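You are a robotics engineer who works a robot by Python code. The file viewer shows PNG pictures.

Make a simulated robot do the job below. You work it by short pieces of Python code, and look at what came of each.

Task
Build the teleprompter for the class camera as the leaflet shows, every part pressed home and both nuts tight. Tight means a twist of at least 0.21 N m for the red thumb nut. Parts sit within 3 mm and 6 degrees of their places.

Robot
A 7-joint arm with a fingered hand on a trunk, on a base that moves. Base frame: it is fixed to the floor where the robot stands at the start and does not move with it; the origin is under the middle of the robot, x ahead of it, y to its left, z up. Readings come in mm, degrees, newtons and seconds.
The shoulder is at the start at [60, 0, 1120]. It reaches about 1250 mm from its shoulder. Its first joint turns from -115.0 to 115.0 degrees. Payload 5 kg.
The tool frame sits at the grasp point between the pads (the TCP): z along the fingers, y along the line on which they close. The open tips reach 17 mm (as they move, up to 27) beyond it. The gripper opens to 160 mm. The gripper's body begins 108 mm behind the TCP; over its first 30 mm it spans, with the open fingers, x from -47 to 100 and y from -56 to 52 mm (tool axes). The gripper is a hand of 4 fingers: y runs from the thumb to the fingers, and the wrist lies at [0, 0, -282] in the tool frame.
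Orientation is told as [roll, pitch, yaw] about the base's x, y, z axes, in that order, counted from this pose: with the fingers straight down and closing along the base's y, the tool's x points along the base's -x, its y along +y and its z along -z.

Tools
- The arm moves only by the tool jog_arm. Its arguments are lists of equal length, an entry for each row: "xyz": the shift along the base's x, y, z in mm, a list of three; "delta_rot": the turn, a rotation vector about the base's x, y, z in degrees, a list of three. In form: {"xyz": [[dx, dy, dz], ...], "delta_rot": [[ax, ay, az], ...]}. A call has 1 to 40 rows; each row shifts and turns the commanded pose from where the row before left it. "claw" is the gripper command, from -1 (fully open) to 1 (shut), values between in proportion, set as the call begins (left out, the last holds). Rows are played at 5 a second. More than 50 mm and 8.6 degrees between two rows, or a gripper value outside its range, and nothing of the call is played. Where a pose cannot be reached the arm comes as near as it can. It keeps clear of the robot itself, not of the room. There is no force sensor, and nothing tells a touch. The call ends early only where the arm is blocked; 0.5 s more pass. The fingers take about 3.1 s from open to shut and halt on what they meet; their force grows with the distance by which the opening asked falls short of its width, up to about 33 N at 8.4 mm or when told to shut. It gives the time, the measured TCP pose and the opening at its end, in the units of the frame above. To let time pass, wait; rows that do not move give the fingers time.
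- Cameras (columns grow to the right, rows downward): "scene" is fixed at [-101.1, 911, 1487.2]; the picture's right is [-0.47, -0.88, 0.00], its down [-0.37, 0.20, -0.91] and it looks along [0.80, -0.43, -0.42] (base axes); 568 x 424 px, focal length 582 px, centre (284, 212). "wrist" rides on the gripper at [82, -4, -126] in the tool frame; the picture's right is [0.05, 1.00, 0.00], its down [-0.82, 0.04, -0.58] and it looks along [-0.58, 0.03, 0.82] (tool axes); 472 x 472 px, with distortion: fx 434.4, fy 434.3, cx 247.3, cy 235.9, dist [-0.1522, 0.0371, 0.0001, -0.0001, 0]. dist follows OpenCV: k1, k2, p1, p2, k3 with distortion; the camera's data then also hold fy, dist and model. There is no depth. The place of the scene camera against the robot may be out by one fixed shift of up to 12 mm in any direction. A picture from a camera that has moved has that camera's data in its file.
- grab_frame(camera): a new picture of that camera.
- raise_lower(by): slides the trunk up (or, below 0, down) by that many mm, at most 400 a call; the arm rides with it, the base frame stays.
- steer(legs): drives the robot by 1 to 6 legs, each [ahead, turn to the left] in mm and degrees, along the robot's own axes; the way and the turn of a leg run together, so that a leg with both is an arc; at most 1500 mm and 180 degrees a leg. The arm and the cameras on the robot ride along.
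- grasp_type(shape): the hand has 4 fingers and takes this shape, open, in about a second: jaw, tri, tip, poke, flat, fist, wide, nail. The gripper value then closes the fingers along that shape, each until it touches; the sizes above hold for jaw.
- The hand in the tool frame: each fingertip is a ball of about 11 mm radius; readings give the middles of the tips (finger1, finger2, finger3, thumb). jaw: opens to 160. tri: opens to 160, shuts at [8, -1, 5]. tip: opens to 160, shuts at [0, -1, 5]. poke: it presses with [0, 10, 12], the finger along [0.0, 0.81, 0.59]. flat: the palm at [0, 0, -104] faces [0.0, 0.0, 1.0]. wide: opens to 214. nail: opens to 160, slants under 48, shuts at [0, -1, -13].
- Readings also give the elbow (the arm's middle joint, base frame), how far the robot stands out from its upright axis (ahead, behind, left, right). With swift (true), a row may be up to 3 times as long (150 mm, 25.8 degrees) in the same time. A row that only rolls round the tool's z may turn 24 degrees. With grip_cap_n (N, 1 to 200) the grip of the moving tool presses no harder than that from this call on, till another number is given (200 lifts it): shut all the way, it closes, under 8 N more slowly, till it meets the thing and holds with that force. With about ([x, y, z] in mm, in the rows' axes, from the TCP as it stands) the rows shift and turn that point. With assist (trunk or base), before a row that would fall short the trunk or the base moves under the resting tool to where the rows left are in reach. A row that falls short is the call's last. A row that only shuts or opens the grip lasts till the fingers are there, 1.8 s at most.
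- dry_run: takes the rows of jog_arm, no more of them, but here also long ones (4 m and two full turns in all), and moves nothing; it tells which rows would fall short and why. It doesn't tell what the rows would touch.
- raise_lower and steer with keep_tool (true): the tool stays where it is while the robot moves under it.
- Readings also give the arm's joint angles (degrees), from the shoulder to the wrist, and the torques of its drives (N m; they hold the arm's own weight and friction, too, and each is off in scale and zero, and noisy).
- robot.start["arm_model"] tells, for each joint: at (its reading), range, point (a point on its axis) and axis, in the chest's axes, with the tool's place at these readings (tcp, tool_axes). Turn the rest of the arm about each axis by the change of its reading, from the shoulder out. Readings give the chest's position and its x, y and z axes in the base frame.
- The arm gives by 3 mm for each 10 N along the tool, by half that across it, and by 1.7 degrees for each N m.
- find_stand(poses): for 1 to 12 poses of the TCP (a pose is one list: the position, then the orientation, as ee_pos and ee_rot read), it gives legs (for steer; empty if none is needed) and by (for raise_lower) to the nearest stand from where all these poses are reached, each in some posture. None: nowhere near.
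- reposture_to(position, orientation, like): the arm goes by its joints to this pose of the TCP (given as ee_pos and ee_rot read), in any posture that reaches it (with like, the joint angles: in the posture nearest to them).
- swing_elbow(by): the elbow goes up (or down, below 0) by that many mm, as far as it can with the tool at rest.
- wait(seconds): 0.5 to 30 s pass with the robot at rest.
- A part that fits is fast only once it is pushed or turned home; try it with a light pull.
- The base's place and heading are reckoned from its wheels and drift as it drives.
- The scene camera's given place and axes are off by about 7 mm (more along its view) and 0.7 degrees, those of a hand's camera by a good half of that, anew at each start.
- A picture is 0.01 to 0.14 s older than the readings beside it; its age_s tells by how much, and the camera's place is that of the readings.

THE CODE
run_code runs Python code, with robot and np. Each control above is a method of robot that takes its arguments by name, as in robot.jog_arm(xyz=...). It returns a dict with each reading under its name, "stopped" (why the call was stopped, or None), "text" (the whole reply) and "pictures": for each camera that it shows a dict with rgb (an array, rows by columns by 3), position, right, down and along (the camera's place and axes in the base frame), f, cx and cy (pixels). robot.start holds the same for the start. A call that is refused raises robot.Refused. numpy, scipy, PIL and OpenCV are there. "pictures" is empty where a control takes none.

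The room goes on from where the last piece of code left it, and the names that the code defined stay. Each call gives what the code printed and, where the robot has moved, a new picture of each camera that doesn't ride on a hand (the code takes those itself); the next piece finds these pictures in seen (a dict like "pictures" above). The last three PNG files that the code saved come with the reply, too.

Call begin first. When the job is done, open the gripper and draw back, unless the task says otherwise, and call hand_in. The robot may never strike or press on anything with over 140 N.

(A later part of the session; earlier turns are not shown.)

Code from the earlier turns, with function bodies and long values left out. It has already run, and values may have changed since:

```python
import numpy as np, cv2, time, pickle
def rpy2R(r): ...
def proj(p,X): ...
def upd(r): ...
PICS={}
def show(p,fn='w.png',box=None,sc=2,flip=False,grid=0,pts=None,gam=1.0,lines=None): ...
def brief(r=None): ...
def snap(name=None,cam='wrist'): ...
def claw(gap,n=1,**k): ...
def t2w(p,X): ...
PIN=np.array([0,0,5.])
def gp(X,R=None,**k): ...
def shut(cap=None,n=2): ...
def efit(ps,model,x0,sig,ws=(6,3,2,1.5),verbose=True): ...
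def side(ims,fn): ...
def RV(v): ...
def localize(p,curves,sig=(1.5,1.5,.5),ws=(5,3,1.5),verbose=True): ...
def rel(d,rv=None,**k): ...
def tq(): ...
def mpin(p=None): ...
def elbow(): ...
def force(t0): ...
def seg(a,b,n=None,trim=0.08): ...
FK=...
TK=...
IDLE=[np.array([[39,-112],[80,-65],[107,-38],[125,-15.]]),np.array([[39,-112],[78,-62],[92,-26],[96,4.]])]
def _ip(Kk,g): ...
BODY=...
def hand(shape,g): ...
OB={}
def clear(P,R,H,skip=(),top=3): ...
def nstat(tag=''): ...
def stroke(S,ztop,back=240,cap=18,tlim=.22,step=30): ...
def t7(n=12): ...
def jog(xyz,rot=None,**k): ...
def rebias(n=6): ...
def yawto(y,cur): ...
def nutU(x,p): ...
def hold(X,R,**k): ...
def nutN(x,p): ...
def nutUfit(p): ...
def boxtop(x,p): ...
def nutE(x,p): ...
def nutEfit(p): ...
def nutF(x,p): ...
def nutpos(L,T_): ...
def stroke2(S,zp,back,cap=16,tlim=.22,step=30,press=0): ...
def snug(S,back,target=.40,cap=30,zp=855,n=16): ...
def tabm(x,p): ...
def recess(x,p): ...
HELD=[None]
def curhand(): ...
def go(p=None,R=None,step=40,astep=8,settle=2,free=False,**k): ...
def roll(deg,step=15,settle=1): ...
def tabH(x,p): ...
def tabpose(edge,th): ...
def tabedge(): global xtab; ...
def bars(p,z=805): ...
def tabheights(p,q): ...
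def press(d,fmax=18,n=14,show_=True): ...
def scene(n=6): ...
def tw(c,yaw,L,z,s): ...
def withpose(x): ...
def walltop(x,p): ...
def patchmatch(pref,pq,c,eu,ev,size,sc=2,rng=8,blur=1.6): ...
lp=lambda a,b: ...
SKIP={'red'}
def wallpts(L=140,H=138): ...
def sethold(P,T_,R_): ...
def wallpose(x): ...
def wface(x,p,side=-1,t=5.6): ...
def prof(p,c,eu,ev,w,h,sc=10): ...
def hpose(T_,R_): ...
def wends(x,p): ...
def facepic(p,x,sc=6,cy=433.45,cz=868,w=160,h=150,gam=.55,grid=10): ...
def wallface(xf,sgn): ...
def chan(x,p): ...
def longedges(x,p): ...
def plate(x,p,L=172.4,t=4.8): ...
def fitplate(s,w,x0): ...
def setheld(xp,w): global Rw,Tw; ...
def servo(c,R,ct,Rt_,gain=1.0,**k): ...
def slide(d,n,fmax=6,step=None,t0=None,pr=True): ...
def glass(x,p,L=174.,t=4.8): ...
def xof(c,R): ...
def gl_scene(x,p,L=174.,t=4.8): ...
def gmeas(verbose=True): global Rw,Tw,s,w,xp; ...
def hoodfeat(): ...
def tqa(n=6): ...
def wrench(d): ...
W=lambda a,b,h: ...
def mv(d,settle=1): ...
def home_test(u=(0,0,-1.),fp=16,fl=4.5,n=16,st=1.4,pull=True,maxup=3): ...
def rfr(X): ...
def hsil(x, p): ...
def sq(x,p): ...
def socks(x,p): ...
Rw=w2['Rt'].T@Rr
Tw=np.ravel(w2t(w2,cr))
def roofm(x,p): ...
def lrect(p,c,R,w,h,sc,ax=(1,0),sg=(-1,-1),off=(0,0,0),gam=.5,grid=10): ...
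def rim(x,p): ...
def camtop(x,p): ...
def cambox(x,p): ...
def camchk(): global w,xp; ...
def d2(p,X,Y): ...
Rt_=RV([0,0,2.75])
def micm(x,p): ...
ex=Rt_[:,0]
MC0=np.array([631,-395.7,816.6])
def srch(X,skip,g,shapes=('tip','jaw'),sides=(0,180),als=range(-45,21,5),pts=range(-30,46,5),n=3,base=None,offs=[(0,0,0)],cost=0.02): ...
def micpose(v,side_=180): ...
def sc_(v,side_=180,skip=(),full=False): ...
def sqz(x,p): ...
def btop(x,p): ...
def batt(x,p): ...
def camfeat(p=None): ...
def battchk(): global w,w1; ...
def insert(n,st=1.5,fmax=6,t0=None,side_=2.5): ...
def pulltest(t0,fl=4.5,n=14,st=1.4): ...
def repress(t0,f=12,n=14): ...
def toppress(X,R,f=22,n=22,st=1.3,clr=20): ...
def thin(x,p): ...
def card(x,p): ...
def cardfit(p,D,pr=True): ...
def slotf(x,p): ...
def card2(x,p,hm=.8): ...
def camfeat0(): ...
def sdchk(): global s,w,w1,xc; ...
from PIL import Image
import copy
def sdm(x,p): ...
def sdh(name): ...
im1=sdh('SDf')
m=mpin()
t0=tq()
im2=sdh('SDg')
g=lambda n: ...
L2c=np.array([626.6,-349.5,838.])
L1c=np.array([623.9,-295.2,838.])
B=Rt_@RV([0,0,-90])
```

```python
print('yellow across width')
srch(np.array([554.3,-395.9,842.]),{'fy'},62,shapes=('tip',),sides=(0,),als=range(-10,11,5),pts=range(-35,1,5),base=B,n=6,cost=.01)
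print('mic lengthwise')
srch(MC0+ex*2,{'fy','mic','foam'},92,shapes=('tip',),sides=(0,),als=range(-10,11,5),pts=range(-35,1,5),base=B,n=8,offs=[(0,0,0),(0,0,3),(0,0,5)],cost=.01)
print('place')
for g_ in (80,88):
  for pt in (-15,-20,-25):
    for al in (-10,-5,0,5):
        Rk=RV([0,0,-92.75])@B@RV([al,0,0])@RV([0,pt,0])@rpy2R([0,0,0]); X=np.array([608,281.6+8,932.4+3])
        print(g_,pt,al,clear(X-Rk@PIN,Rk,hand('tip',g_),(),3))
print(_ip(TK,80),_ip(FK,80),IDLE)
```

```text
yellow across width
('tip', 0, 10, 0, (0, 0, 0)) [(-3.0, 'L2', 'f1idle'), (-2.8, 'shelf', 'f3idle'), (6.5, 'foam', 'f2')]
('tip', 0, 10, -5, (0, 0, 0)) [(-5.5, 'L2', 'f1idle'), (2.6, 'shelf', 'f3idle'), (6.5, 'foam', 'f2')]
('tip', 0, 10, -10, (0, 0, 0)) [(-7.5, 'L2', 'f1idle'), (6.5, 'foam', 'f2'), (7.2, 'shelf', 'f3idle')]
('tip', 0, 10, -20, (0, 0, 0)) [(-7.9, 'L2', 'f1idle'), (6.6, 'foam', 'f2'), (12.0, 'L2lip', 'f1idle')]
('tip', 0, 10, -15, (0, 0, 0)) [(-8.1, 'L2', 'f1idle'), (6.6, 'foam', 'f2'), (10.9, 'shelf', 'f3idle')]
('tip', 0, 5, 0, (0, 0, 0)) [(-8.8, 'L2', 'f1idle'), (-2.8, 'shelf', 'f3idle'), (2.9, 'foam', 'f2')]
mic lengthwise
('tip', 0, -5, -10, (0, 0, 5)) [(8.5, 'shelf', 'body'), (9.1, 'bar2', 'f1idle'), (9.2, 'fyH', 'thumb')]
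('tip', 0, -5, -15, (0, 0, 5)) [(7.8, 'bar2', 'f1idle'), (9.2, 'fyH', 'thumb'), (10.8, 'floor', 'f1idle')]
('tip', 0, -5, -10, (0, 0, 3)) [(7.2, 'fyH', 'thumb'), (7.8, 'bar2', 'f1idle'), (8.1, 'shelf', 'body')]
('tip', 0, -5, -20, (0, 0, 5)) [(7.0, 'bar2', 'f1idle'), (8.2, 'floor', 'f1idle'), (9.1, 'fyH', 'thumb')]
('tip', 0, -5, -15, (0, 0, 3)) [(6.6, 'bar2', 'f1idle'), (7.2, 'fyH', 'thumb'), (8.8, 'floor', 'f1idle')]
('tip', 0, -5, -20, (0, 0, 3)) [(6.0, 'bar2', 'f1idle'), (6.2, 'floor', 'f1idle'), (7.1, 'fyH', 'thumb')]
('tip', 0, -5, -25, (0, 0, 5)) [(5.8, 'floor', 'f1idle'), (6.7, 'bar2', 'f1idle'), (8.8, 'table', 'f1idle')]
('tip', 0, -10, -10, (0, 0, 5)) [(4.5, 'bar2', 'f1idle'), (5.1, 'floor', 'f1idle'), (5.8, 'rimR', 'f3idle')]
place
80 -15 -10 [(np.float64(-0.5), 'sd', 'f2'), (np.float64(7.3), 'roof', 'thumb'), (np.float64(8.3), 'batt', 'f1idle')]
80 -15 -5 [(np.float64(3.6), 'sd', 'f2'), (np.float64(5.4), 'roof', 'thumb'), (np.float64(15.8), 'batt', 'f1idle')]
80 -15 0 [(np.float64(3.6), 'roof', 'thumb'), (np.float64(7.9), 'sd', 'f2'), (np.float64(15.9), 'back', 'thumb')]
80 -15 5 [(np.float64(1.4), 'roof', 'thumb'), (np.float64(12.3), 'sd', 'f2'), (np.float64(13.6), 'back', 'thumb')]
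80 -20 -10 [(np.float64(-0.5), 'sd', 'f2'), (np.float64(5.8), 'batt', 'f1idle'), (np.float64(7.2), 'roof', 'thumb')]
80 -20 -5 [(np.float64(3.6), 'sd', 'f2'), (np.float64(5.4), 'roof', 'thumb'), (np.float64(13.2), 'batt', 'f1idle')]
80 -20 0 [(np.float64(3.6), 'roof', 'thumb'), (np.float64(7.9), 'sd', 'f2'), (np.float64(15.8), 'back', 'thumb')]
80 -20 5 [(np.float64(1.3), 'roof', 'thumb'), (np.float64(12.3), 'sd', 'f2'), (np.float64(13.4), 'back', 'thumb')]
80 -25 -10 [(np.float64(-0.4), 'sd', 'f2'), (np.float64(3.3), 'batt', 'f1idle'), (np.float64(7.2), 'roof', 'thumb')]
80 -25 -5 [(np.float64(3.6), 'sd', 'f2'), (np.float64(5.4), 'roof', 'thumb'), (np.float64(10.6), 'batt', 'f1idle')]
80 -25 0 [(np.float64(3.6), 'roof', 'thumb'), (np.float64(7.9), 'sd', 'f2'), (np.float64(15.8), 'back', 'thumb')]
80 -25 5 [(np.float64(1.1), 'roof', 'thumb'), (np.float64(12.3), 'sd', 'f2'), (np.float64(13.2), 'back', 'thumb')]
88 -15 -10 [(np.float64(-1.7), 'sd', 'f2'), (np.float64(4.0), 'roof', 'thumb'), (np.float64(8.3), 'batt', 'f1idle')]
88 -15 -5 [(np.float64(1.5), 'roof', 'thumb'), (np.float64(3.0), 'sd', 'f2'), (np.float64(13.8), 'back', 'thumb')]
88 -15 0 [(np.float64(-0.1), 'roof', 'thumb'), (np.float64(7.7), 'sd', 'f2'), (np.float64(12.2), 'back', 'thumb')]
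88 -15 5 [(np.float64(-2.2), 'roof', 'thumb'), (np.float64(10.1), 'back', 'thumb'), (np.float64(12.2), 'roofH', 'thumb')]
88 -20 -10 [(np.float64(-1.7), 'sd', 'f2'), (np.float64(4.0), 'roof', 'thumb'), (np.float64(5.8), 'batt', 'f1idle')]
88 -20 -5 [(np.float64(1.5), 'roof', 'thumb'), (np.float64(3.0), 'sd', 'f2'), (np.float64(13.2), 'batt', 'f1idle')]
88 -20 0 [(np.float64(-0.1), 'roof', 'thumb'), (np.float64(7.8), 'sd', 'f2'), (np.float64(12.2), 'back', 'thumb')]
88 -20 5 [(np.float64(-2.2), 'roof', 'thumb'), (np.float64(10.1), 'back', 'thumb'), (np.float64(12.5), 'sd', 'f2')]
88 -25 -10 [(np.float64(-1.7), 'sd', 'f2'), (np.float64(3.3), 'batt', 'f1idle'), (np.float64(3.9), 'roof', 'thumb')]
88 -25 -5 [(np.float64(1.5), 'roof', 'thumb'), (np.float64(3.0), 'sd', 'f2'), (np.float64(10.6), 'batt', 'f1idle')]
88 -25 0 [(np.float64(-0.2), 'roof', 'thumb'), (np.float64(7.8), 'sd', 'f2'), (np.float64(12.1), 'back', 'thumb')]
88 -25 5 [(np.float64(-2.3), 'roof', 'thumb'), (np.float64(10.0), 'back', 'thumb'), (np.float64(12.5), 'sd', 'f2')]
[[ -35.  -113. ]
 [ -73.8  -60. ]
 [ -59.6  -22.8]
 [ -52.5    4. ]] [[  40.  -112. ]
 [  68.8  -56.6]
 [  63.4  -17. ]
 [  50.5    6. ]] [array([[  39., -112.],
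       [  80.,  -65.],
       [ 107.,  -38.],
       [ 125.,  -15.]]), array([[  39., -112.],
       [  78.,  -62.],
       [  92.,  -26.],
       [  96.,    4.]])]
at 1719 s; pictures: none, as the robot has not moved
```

```python
FY=np.array([554.3,-395.9,847.8])
res=[]
for shape in ('tip','jaw'):
  for sd_ in (0,180):
    for g_ in (64,):
      H=hand(shape,g_)
      for al in range(-30,36,5):
        for pt in range(-45,1,5):
            R=B@RV([0,pt,0])@RV([al,0,0])@rpy2R([0,0,sd_])
            X=FY-[0,0,6+38*abs(np.sin(np.radians(al)))]
            c=clear(X-R@PIN,R,H,{'fy'},3); res.append((min(c[0][0],9)-.03*abs(al)-.01*abs(pt),shape,sd_,al,pt,[(float(a),b,d) for a,b,d in c]))
res.sort(key=lambda t:-t[0])
for sh in('tip','jaw'):
  for sd_ in (0,180):
    for t in [t for t in res if t[1]==sh and t[2]==sd_][:4]: print(t[1:])
print('thickness')
srch(FY-[0,0,12],{'fy'},14,als=range(-10,1,5),pts=range(-75,-29,5),offs=[(0,0,0),(-12,0,0)],n=3,cost=.01)
```

```text
('tip', 0, 25, -10, [(-2.0, 'fyH', 'thumb'), (-1.5, 'L2', 'f1idle'), (0.8, 'foam', 'f2')])
('tip', 0, 25, -5, [(-2.1, 'fyH', 'thumb'), (-2.0, 'shelf', 'body'), (1.0, 'foam', 'f2')])
('tip', 0, 20, -5, [(-3.1, 'L2', 'f1idle'), (-1.4, 'shelf', 'body'), (0.6, 'foam', 'f2')])
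('tip', 0, 30, -15, [(-3.9, 'fyH', 'thumb'), (-0.7, 'L2', 'f1idle'), (0.8, 'foam', 'f2')])
('tip', 180, 20, -10, [(1.1, 'fyH', 'f2'), (1.2, 'foam', 'thumb'), (7.3, 'shelf', 'body')])
('tip', 180, 15, -10, [(0.8, 'foam', 'thumb'), (6.8, 'fyH', 'f2'), (8.8, 'shelf', 'body')])
('tip', 180, 20, -15, [(0.9, 'foam', 'thumb'), (1.3, 'fyH', 'f2'), (11.8, 'L2', 'thumb')])
('tip', 180, 10, -5, [(0.4, 'foam', 'thumb'), (3.9, 'shelf', 'f1idle'), (5.1, 'wall', 'body')])
('jaw', 0, 35, -30, [(-3.6, 'L2', 'f1'), (-3.6, 'L2lip', 'f1'), (-2.5, 'fyH', 'thumb')])
('jaw', 0, 35, -25, [(-3.8, 'fyH', 'thumb'), (-3.6, 'L2', 'f1'), (-2.2, 'L2lip', 'f1')])
('jaw', 0, 35, -35, [(-4.1, 'L2lip', 'f1'), (-3.6, 'L2', 'f1'), (-1.7, 'foam', 'f2')])
('jaw', 0, 35, -40, [(-4.1, 'L2lip', 'f1'), (-3.5, 'L2', 'f1'), (-2.1, 'foam', 'f2')])
('jaw', 180, 20, -10, [(1.1, 'fyH', 'f2'), (1.2, 'foam', 'thumb'), (5.5, 'fwH', 'f3')])
('jaw', 180, 15, -10, [(0.8, 'foam', 'thumb'), (6.8, 'fyH', 'f2'), (7.9, 'fwH', 'f3')])
('jaw', 180, 20, -15, [(0.9, 'foam', 'thumb'), (1.3, 'fyH', 'f2'), (7.0, 'fwH', 'f3')])
('jaw', 180, 10, -5, [(0.4, 'foam', 'thumb'), (3.8, 'shelf', 'f1'), (5.1, 'wall', 'body')])
thickness
('tip', 0, -10, -60, (-12, 0, 0)) [(-2.9, 'shelf', 'body'), (-1.7, 'floor', 'f1idle'), (1.3, 'table', 'f1idle')]
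('tip', 0, -10, -65, (-12, 0, 0)) [(-3.0, 'shelf', 'body'), (-2.9, 'floor', 'f1idle'), (-0.7, 'sdH', 'f1idle')]
('tip', 0, -10, -55, (-12, 0, 0)) [(-3.1, 'shelf', 'body'), (-0.2, 'floor', 'f1idle'), (2.8, 'table', 'f1idle')]
('tip', 180, -10, -30, (0, 0, 0)) [(-39.7, 'wall', 'f3idle'), (-24.8, 'shelf', 'f1idle'), (18.4, 'fyH', 'thumb')]
('tip', 180, -10, -30, (-12, 0, 0)) [(-39.7, 'wall', 'f3idle'), (-24.8, 'shelf', 'f1idle'), (18.4, 'fyH', 'thumb')]
('tip', 180, -10, -35, (0, 0, 0)) [(-40.3, 'wall', 'f3idle'), (-24.1, 'shelf', 'f1idle'), (18.4, 'fyH', 'thumb')]
('jaw', 0, -10, -60, (-12, 0, 0)) [(-2.9, 'shelf', 'body'), (-2.8, 'fyH', 'f1'), (2.3, 'fwH', 'f1')]
('jaw', 0, -10, -65, (-12, 0, 0)) [(-3.0, 'fyH', 'f1'), (-3.0, 'shelf', 'body'), (0.7, 'fwH', 'f1')]
('jaw', 0, -10, -55, (0, 0, 0)) [(-3.1, 'shelf', 'body'), (-2.3, 'fyH', 'f1'), (-1.5, 'fwH', 'f1')]
('jaw', 180, -10, -70, (0, 0, 0)) [(-3.0, 'shelf', 'body'), (6.9, 'rimR', 'f3'), (7.4, 'fyH', 'f3')]
('jaw', 180, -10, -70, (-12, 0, 0)) [(-3.0, 'shelf', 'body'), (6.9, 'rimR', 'f3'), (7.4, 'fyH', 'f3')]
('jaw', 180, -10, -75, (0, 0, 0)) [(-3.0, 'shelf', 'body'), (6.2, 'rimR', 'f3'), (7.3, 'fyH', 'f3')]
at 1719 s; pictures: none, as the robot has not moved
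```

```python
SKIP.clear()
gp([608,225,1010],rpy2R([0,0,0]))
gp([615,0,1010],rpy2R([0,0,-87.25]))
upd(robot.grasp_type(shape='tip')); claw(78,6,grip_cap_n=20)
RL=rpy2R([0,0,-87.25])
gp([622,-250,960],RL); print(elbow())
gp([626.6,-349.5,915],RL,settle=3); print(mpin(),elbow(),brief())
p=snap('LA'); show(p,'la.png',sc=2,gam=.6)
```

```text
[ 301.83  -91.55 1542.8 ]
t 1731.0 pos [ 627.59 -346.96  918.8 ] rpy [  0.    0.  -87.2] gap 77.0 err [ 0.99  2.54 -1.2 ] [ 0.   -0.    0.05] 
[ 627.76 -347.5   913.88] [ 337.86 -149.09 1505.3 ] None
at 1731 s; pictures: scene, la.png
```

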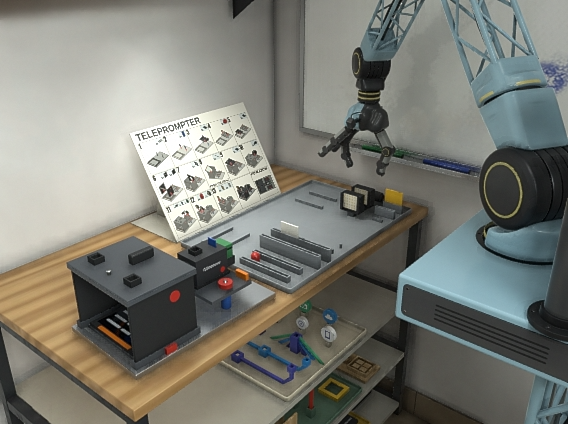

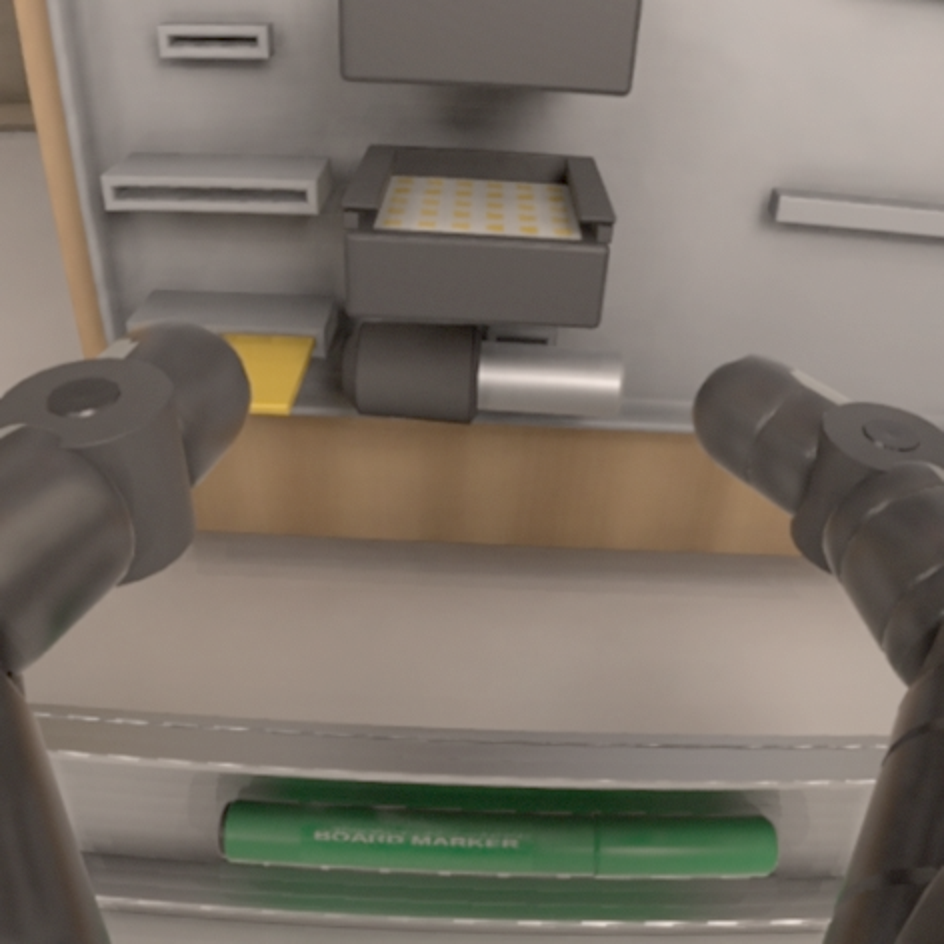

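```python
p=PICS['LA']
x=efit([p,PICS['M2'],PICS['M3']],boxtop,[626.6,-349.5,852.2,61,22,2.75],[2,2,2,1,1,1],ws=(4,2.5,1.5))
x1=efit([p],boxtop,x,[2,2,.01,.01,.01,1],ws=(4,2.5,1.5))
c=np.array(x1[:3]); Rl=RV([0,0,x1[5]])
a=lrect(p,c,Rl,90,70,7,ax=(0,1),sg=(1,-1),grid=5)
q=PICS['M0']; c1=np.array([623.9,-295.2,852.2])
b=lrect(PICS['M1'],c1,Rt_,90,90,7,ax=(0,2),sg=(-1,-1),off=(0,16,-30),grid=5)
d=lrect(q,c1,Rt_,90,90,7,ax=(0,2),sg=(-1,-1),off=(0,16,-30),grid=5)
side([a,b,d],'lb.png')
```

```text
fit [ 626.97 -350.7   851.68   60.74   22.5     2.92] med|res| 0.28 px, n 142/144
fit [ 626.79 -350.29  851.68   60.74   22.51    2.84] med|res| 0.18 px, n 47/48
at 1731 s; pictures: lb.png
```

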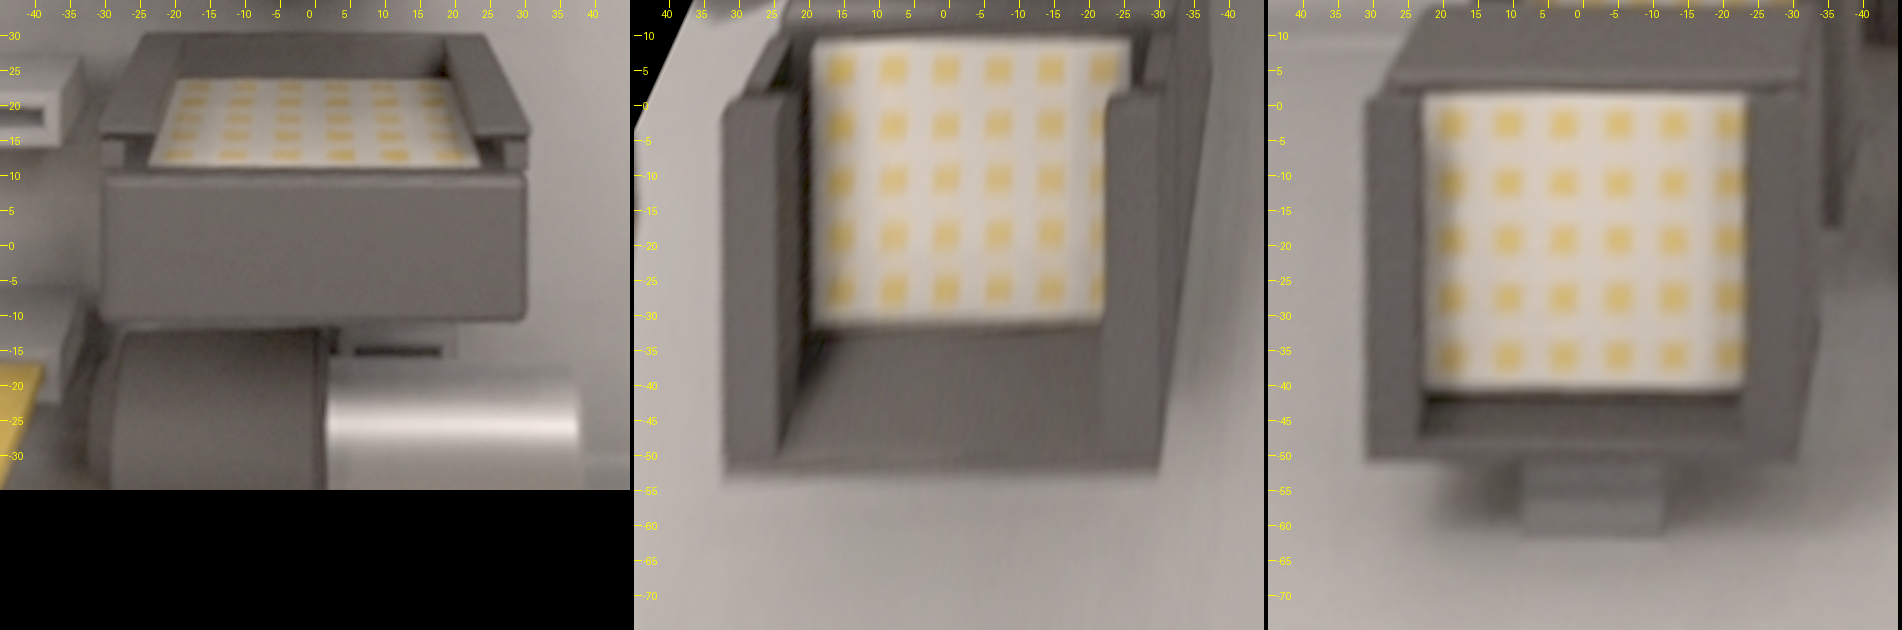

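```python
LD=[-4.,-46.5,-51.5,31.,16.5]
def lampm(x,p):
    c,R=wallpose(x); zt,zb,zo,lx,ly=x[6:11] if len(x)>6 else LD; W=lambda a,b,h:c+R@np.array([a,b,h])
    return [seg(W(-30.4,-11.25,0),W(30.4,-11.25,0),16),seg(W(30.4,-11,0),W(30.4,10,0),6,.12),seg(W(-30.4,-11,0),W(-30.4,10,0),6,.12),
            seg(W(-22,11.5,zt),W(22,11.5,zt),12),seg(W(-20,11.5,zb),W(20,11.5,zb),12),seg(W(-29,ly,zo),W(29,ly,zo),14),
            seg(W(lx,ly,-3),W(lx,ly,-49),8),seg(W(-lx,ly,-3),W(-lx,ly,-49),8)]
L2X=xof(np.array(x1[:3]),RV([0,0,2.8]))
xx=efit([PICS['LA']],lampm,np.r_[L2X,LD],[.2,.2,.01,.01,.01,.2,3,3,3,1,.01],ws=(3,2,1.5)); LD=list(xx[6:]); L2X=xx[:6]
show(PICS['LA'],'lc.png',box=(150,50,330,190),sc=5,gam=.6,lines=[proj(PICS['LA'],C) for C in lampm(L2X,PICS['LA'])])
SKIP.update({'L2','L2lip'})
m=mpin(); rel([626.8-m[0],-350.3-m[1],875-m[2]],step=20); m=mpin(); print(m)
rel([626.8-m[0],-350.3-m[1],838-m[2]],step=12); print(mpin(),elbow())
p=snap('LB'); show(p,'ld.png',sc=2,gam=.6,lines=[proj(p,C) for C in lampm(L2X,p)])
```

```text
fit [ 626.71 -350.75  851.68    2.8    -0.      0.23   -0.64  -43.09  -55.93   31.5    16.5 ] med|res| 0.15 px, n 80/82
[ 627.92 -348.98  876.17]
[ 626.53 -350.02  836.93] [ 367.54 -172.9  1467.8 ]
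at 1733 s; pictures: scene, lc.png, ld.png
```

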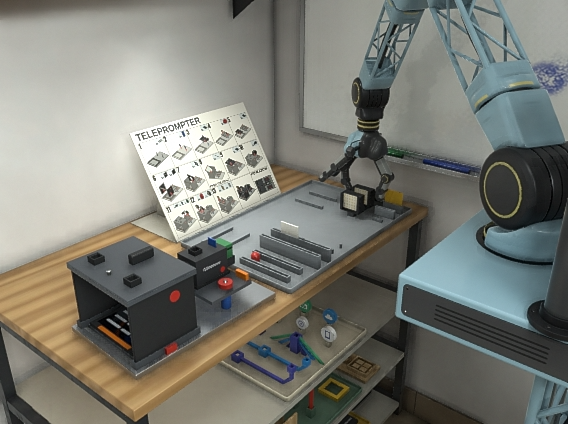

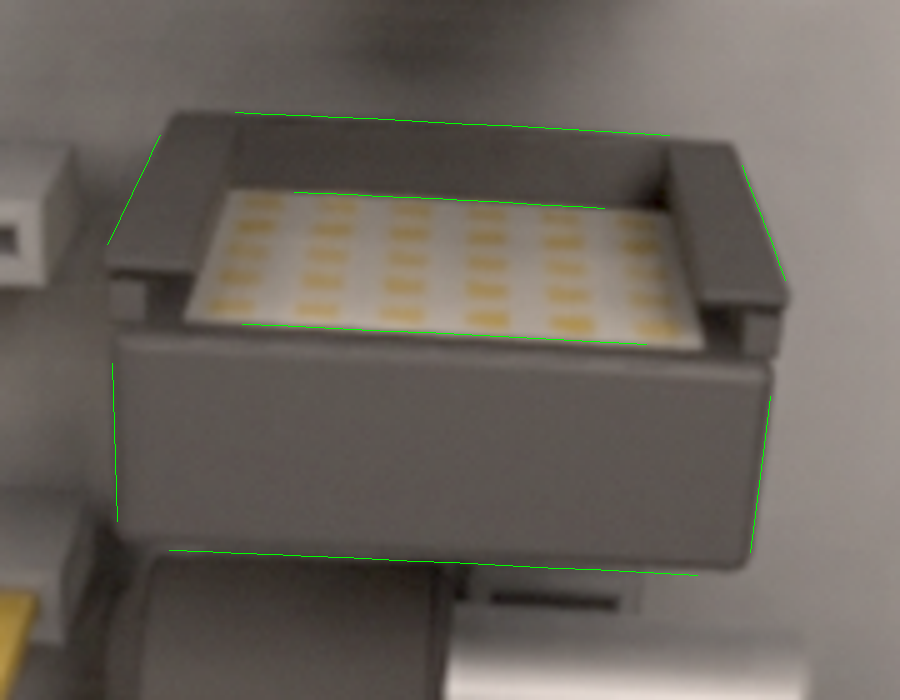

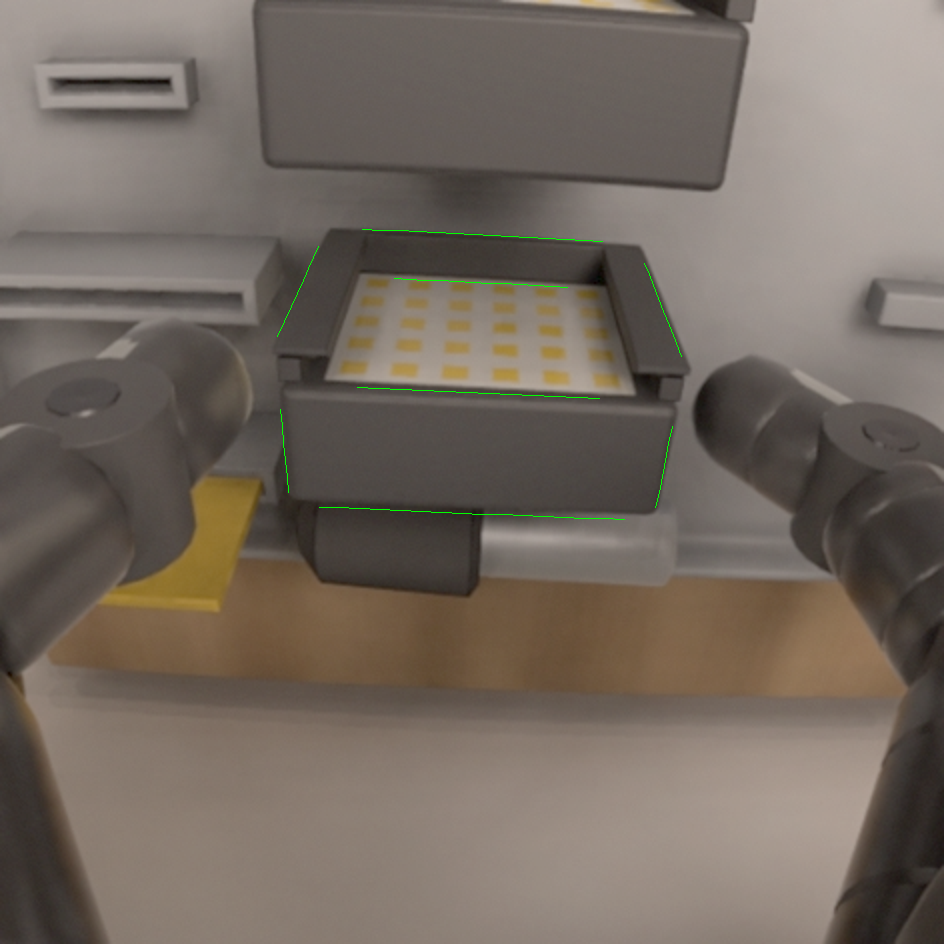

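```python
p=PICS['LB']
xx=efit([p],lampm,np.r_[L2X,LD],[2,2,2,.01,.01,.01,.01,.01,.01,.01,.01],ws=(3,2,1.5))
xx=efit([p],lampm,xx,[.3,.01,.01,.3,.01,.01,2,2,2,.5,.01],ws=(2,1.5)); LD=list(xx[6:]); LBX=xx[:6]
rel([1,0,0],free=True); t0=tq()
r=shut(15,3); print(r['finger_gap'],r['fingertips'],force(t0)[:3])
r=shut(30,3); print(r['finger_gap'],r['fingertips'],force(t0)[:3])
p=snap('LC'); xg=efit([p],lampm,LBX,[2,2,2,2,3,3],ws=(4,2.5,1.5)); setheld(xg,p)
for i in range(5):
    mv([0,0,4]); print(mpin().round(1),force(t0)[:3].round(1))
mv([0,0,0],2)
p=snap('LD'); x0=xof(np.ravel(t2w(p,Tw)),p['Rt']@Rw); xg=efit([p],lampm,x0,[2,2,2,2,3,3],ws=(4,2.5,1.5)); setheld(xg,p)
show(p,'le.png',sc=2,gam=.6,lines=[proj(p,C) for C in lampm(xg,p)])
```

```text
fit [ 627.41 -350.68  849.97    2.8    -0.      0.23   -0.64  -43.09  -55.93   31.5    16.5 ] med|res| 0.22 px, n 79/82
fit [ 627.44 -350.68  849.98    2.54   -0.      0.23   -0.8   -43.07  -54.21   31.47   16.5 ] med|res| 0.07 px, n 79/82
56.5 [[29.3, 93.4, 3.9], [-0.1, 38.8, 5.6], [-30.0, 94.7, 3.5], [-0.3, -39.8, 3.8]] [ 0.31 -0.48 -0.33]
55.9 [[29.9, 95.5, 5.2], [0.0, 38.5, 5.2], [-30.6, 95.1, 5.2], [-0.3, -39.8, 3.8]] [ 0.45  0.04 -0.99]
fit [ 627.27 -350.41  851.55    2.62   -0.11    0.29] med|res| 0.14 px, n 80/82
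held [-0.3   0.26 -9.3 ] [179.92  -0.4   90.2 ]
[ 627.1 -351.2  841. ] [ 1.   0.3 -1.3]
[ 627.  -351.2  846. ] [-0.4 -0.  -1.8]
[ 626.9 -351.   849.9] [-0.4 -0.2 -0.8]
[ 627.3 -350.7  854.5] [-0.   0.3  0.8]
[ 628.3 -351.4  857.6] [-0.2  0.2 -0.6]
fit [ 628.14 -351.09  872.79    2.76   -0.37    0.21] med|res| 0.12 px, n 82/82
held [  0.35  -0.14 -10.46] [179.65  -0.21  90.02]
at 1741 s; pictures: scene, le.png
```

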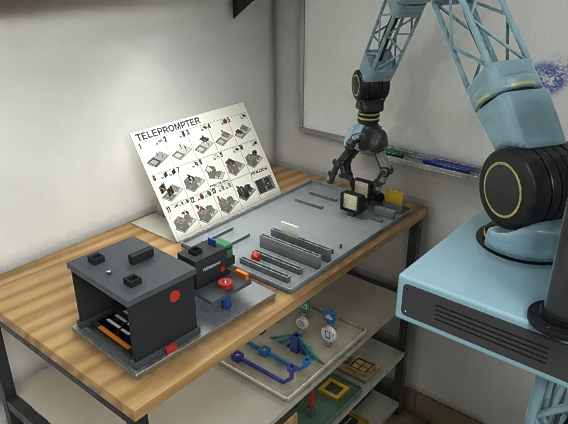

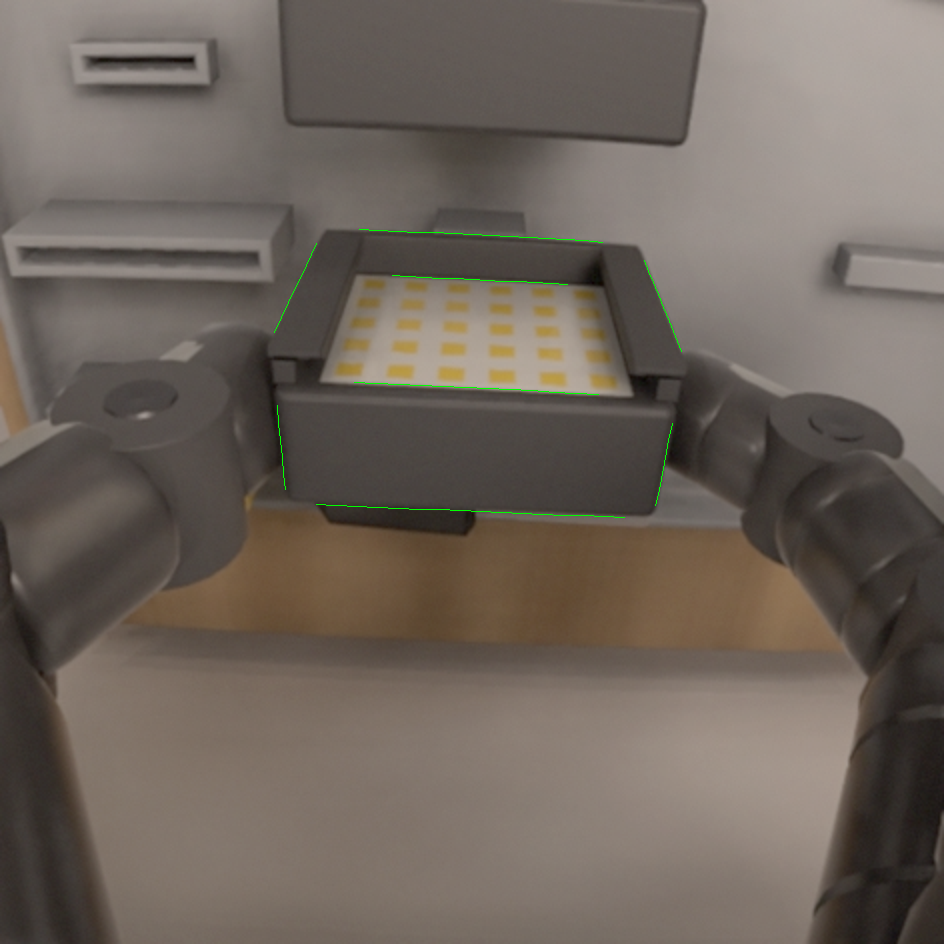

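```python
LSPH=[[a,b,h,8] for a in(-24,0,24) for b in(-4,9) for h in(-8,-28,-48)]+[[0,0,-60,7]]
sethold(LSPH,Tw,Rw)
rel([0,0,85],step=20,free=True)
gp([627,-372,950],RL,settle=3); p=snap('LE'); show(p,'lf.png',box=(100,0,400,200),sc=3,gam=.6)
xs=efit([p],lambda x,p:[seg(np.array([x[0],x[1],x[2]])+Rt_@np.array([a*x[3]/2,b*x[3]/2,0]),np.array([x[0],x[1],x[2]])+Rt_@np.array([c*x[3]/2,d*x[3]/2,0]),8,.15) for a,b,c,d in[(-1,-1,1,-1),(1,-1,1,1),(1,1,-1,1),(-1,1,-1,-1)]],[627,-350.5,795.5,20.5],[2,2,.5,1],ws=(3,2,1.5))
for k in('L2','L2lip'): OB.pop(k)
gp([622,-250,1000],RL); gp([600,0,1040],rpy2R([0,0,-40])); gp([560,300,1045],rpy2R([0,0,0])); gp([550.3,465,1040],rpy2R([0,0,0]),settle=3)
p=snap('LF'); print(mpin())
x0=xof(np.ravel(t2w(p,Tw)),p['Rt']@Rw); xg=efit([p],lampm,x0,[2,2,2,2,3,3],ws=(4,2.5,1.5)); setheld(xg,p)
show(p,'lg.png',sc=2,gam=.6,lines=[proj(p,C) for C in lampm(xg,p)+sqz([550.3,468.3,950.7,22.4,22.4],p)])
```

```text
fit [ 626.83 -352.47  795.51   20.53] med|res| 0.14 px, n 32/32
[ 551.35  468.67 1038.58]
fit [ 551.86  468.95 1052.84   90.18    0.27    0.22] med|res| 0.16 px, n 81/82
held [-0.44  0.32 -9.27] [179.97  -0.4   90.07]
at 1752 s; pictures: scene, lf.png, lg.png
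```

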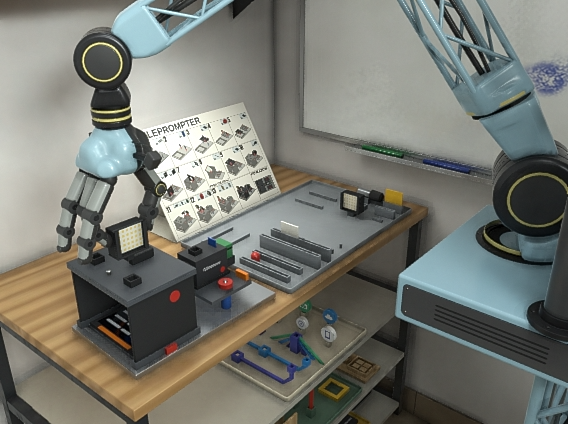

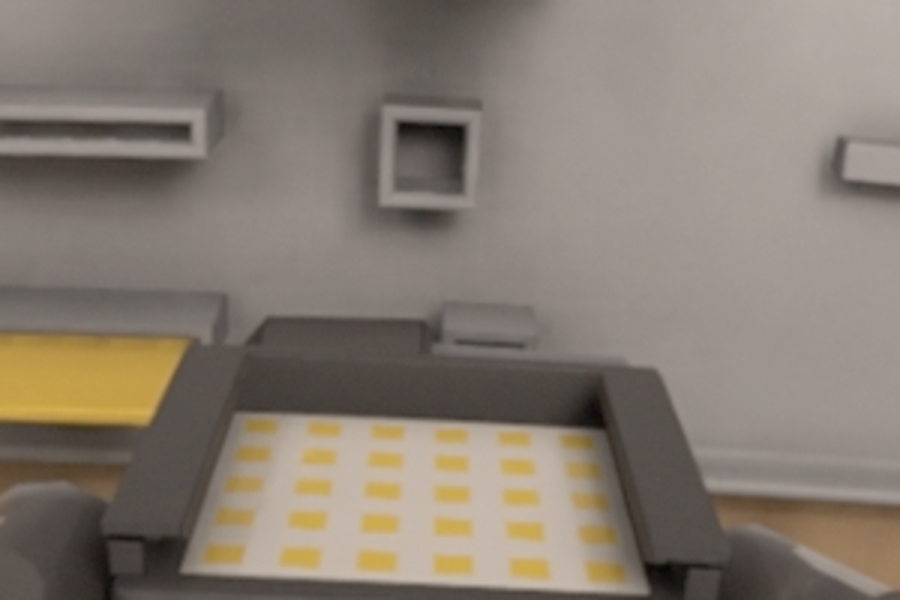

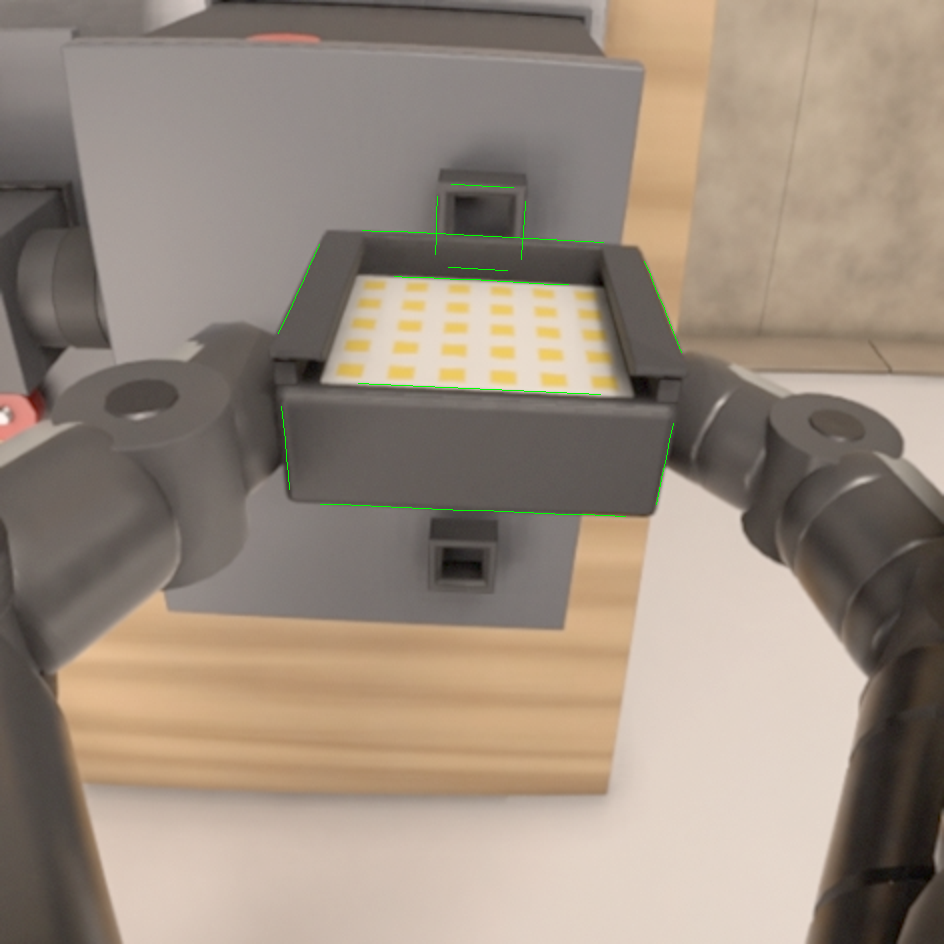

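```python
for n in ['LA','LB','LE']:
    efit([PICS[n]],boxtop,[552,-351,806,61,9.5,2.75],[2,2,.01,.5,.5,.01],ws=(3,2,1.5))
    efit([PICS[n]],boxtop,[550,-312.4,794,31,9,2.75],[2,2,.01,.5,.5,.01],ws=(3,2,1.5))
def rooff(p,sx=(-58.1,58.1)):
    c=np.array([608.4,433.5,938.2]); W=lambda a,b,z=0:c+np.array([a,b,z]); C=[seg(W(-98,-70),W(-98,70),20),seg(W(-95,74),W(-55,74),10),seg(W(-95,-74),W(-55,-74),10),seg(W(40,74),W(95,74),10),seg(W(98,-30),W(98,70),14)]
    S=lambda a,b:W(-58.1+a*11.2,34.8+b*11.2,12.5); C+=[seg(S(-1,-1),S(-1,1),8,.15),seg(S(-1,-1),S(0,-1),5,.15),seg(S(-1,1),S(0,1),5,.15)]
    return C
q=copy.deepcopy(PICS['LF']); d=localize(q,rooff(q),sig=(1.5,1.5,1))
show(q,'lh.png',box=(20,0,350,330),sc=3,gam=.6,lines=[proj(q,C) for C in rooff(q)])
```

```text
fit [ 550.76 -350.71  806.     61.24    9.67    2.75] med|res| 0.04 px, n 48/48
fit [ 550.51 -311.56  794.     30.07    8.37    2.75] med|res| 0.03 px, n 48/48
fit [ 550.91 -350.38  806.     60.97    9.7     2.75] med|res| 0.05 px, n 35/48
fit [ 551.22 -313.39  794.     30.01    8.43    2.75] med|res| 0.11 px, n 48/48
fit [ 550.98 -351.11  806.     61.22    9.68    2.75] med|res| 0.04 px, n 48/48
numpy/_core/fromnumeric.py:3860: RuntimeWarning: Mean of empty slice.
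  return _methods._mean(a, axis=axis, dtype=dtype,
numpy/_core/_methods.py:144: RuntimeWarning: invalid value encountered in scalar divide
  ret = ret.dtype.type(ret / rcount)
fit [ 550.   -312.4   794.     31.      9.      2.75] med|res| nan px, n 0/48
fit [ 2.9   0.41 -1.74] med|res| 0.16 px, n 73/82
at 1752 s; pictures: lh.png
```

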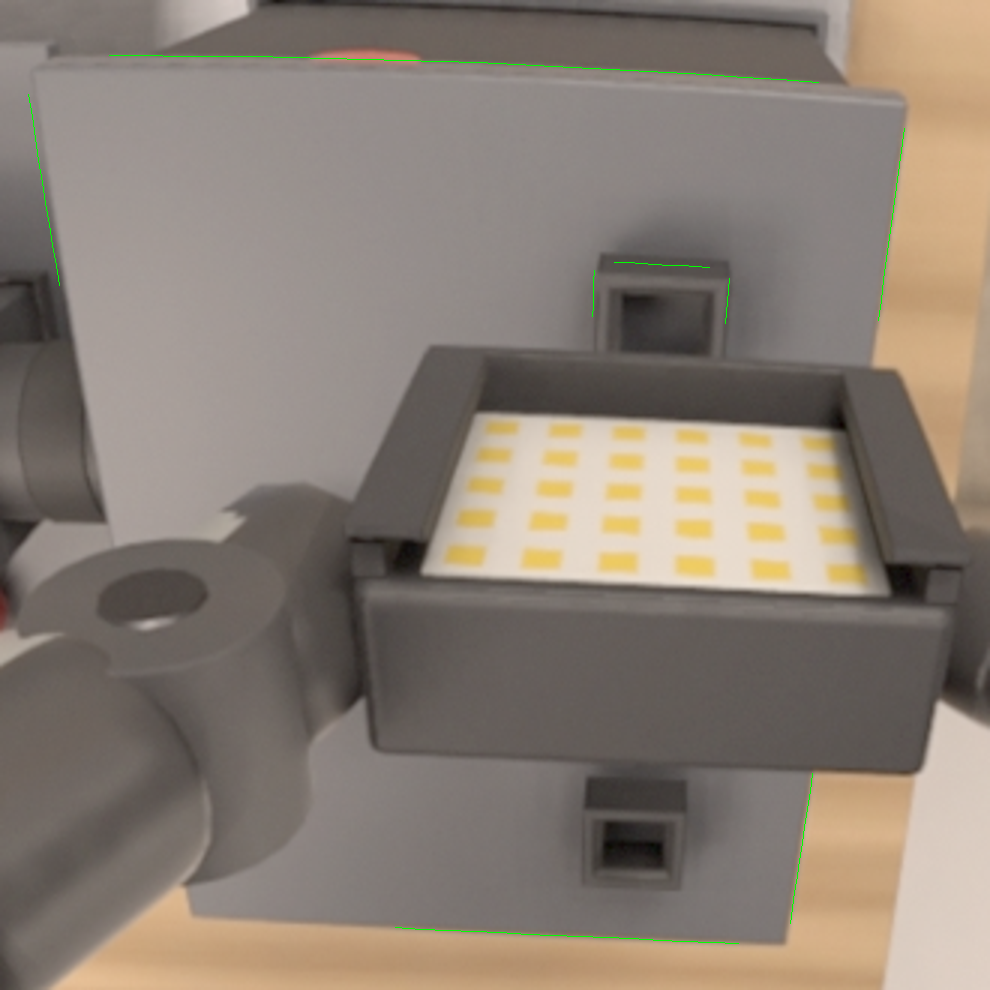

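```python
def sockfit(p,S,dirn,sz=22.4,pr=True):
    """near edge and half the sides of a socket top; dirn = unit vector towards the camera"""
    u=np.array(dirn,float); v=np.cross([0,0,1],u); h=sz/2
    def m(x,p):
        W=lambda a,b:np.array([x[0],x[1],S[2]])+u*a*h+v*b*h
        return [seg(W(1,-1),W(1,1),10,.15),seg(W(1,-1),W(.2,-1),5,.15),seg(W(1,1),W(.2,1),5,.15)]
    x=efit([p],m,S[:2],[1,1],ws=(1.5,1.2),verbose=pr); return x,m(x,p)
def lampfoot(x):
    c,R=wallpose(x); return c+R@np.array([0,-1.0,-66.3])
def lampfit(name):
    p=snap(name); x0=xof(np.ravel(t2w(p,Tw)),p['Rt']@Rw); x=efit([p],lampm,x0,[.5,.5,.5,1,2,2],ws=(3,2,1.5),verbose=False); print('lamp',x,'foot',lampfoot(x)); return p,x
xs,C=sockfit(PICS['LF'],[550.3,468.3,950.7],[-1,0,0])
f=lampfoot(xg); print(f)
rel([xs[0]-f[0],xs[1]-f[1],966-f[2]],free=True,step=8)
p,xg=lampfit('LG'); xs2,C=sockfit(p,[xs[0],xs[1],950.7],[-1,0,0])
show(p,'li.png',box=(120,60,360,280),sc=4,gam=.6,lines=[proj(p,c) for c in C])
```

```text
fit [549.81 467.64] med|res| 0.12 px, n 20/20
[552.55 468.69 986.54]
lamp [ 549.45  467.42 1033.32   90.2     0.22    0.1 ] foot [550.19 467.31 967.02]
fit [550.44 467.84] med|res| 0.13 px, n 14/20
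at 1753 s; pictures: scene, li.png
```

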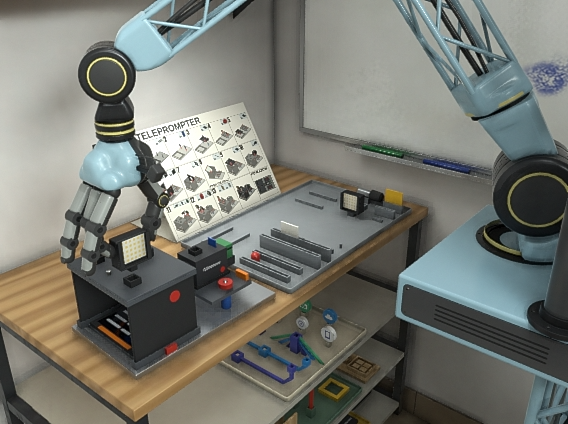

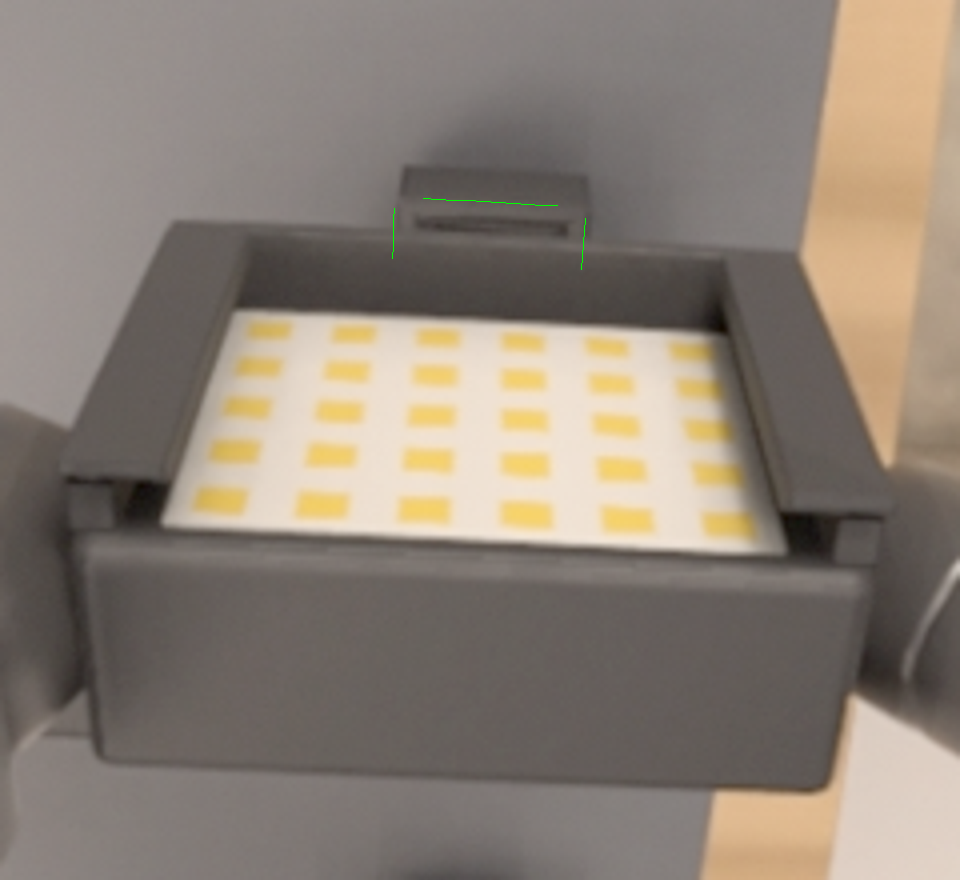

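```python
rel([0.2,0.4,-11],free=True,step=6)
t0=insert(13,st=1.4,fmax=2.5)
p,xg=lampfit('LH')
```

```text
[ 549.2  466.5 1019.8] [ 0.5 -0.4 -0.2]
[ 548.9  469.  1019.9] [ 0.5  0.1 -1.1]
[ 548.9  469.3 1019.5] [ 0.2 -0.2 -0.7]
[ 549.2  467.7 1017.2] [ 0.6 -0.1 -1.2]
[ 549.4  468.  1016.8] [0.4 0.1 0.3]
[ 548.9  468.6 1015.6] [2.1 0.6 0. ]
[ 548.8  468.1 1013. ] [ 2.4  1.1 -0.3]
[ 549.2  469.6 1011.6] [ 2.  -0.   0.5]
[ 548.5  468.7 1010.2] [2.6 1.5 0.4]
[ 550.4  468.4 1008.8] [1.7 1.2 0.8]
[ 549.6  468.2 1006.8] [2.5 2.4 0.3]
[ 550.   470.1 1005.7] [ 1.4  0.5 -1.8]
[ 550.2  470.2 1005.6] [1.5 0.4 2.9]
lamp [ 550.07  468.69 1004.79   89.88   -0.19    0.04] foot [551.29 468.64 938.49]
at 1763 s; pictures: scene
```

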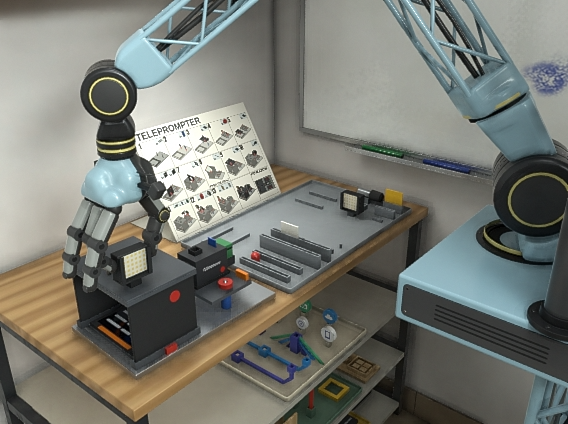

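```python
mv([0,0,.8],2); claw(78,4); HELD[0]=None if False else HELD[0]
p,xg=lampfit('LI')
rel([0,0,45],free=True,step=12)
```

```text
lamp [ 550.51  469.68 1004.49   90.75    0.1     0.3 ] foot [551.41 469.34 938.19]
at 1767 s; pictures: scene
```

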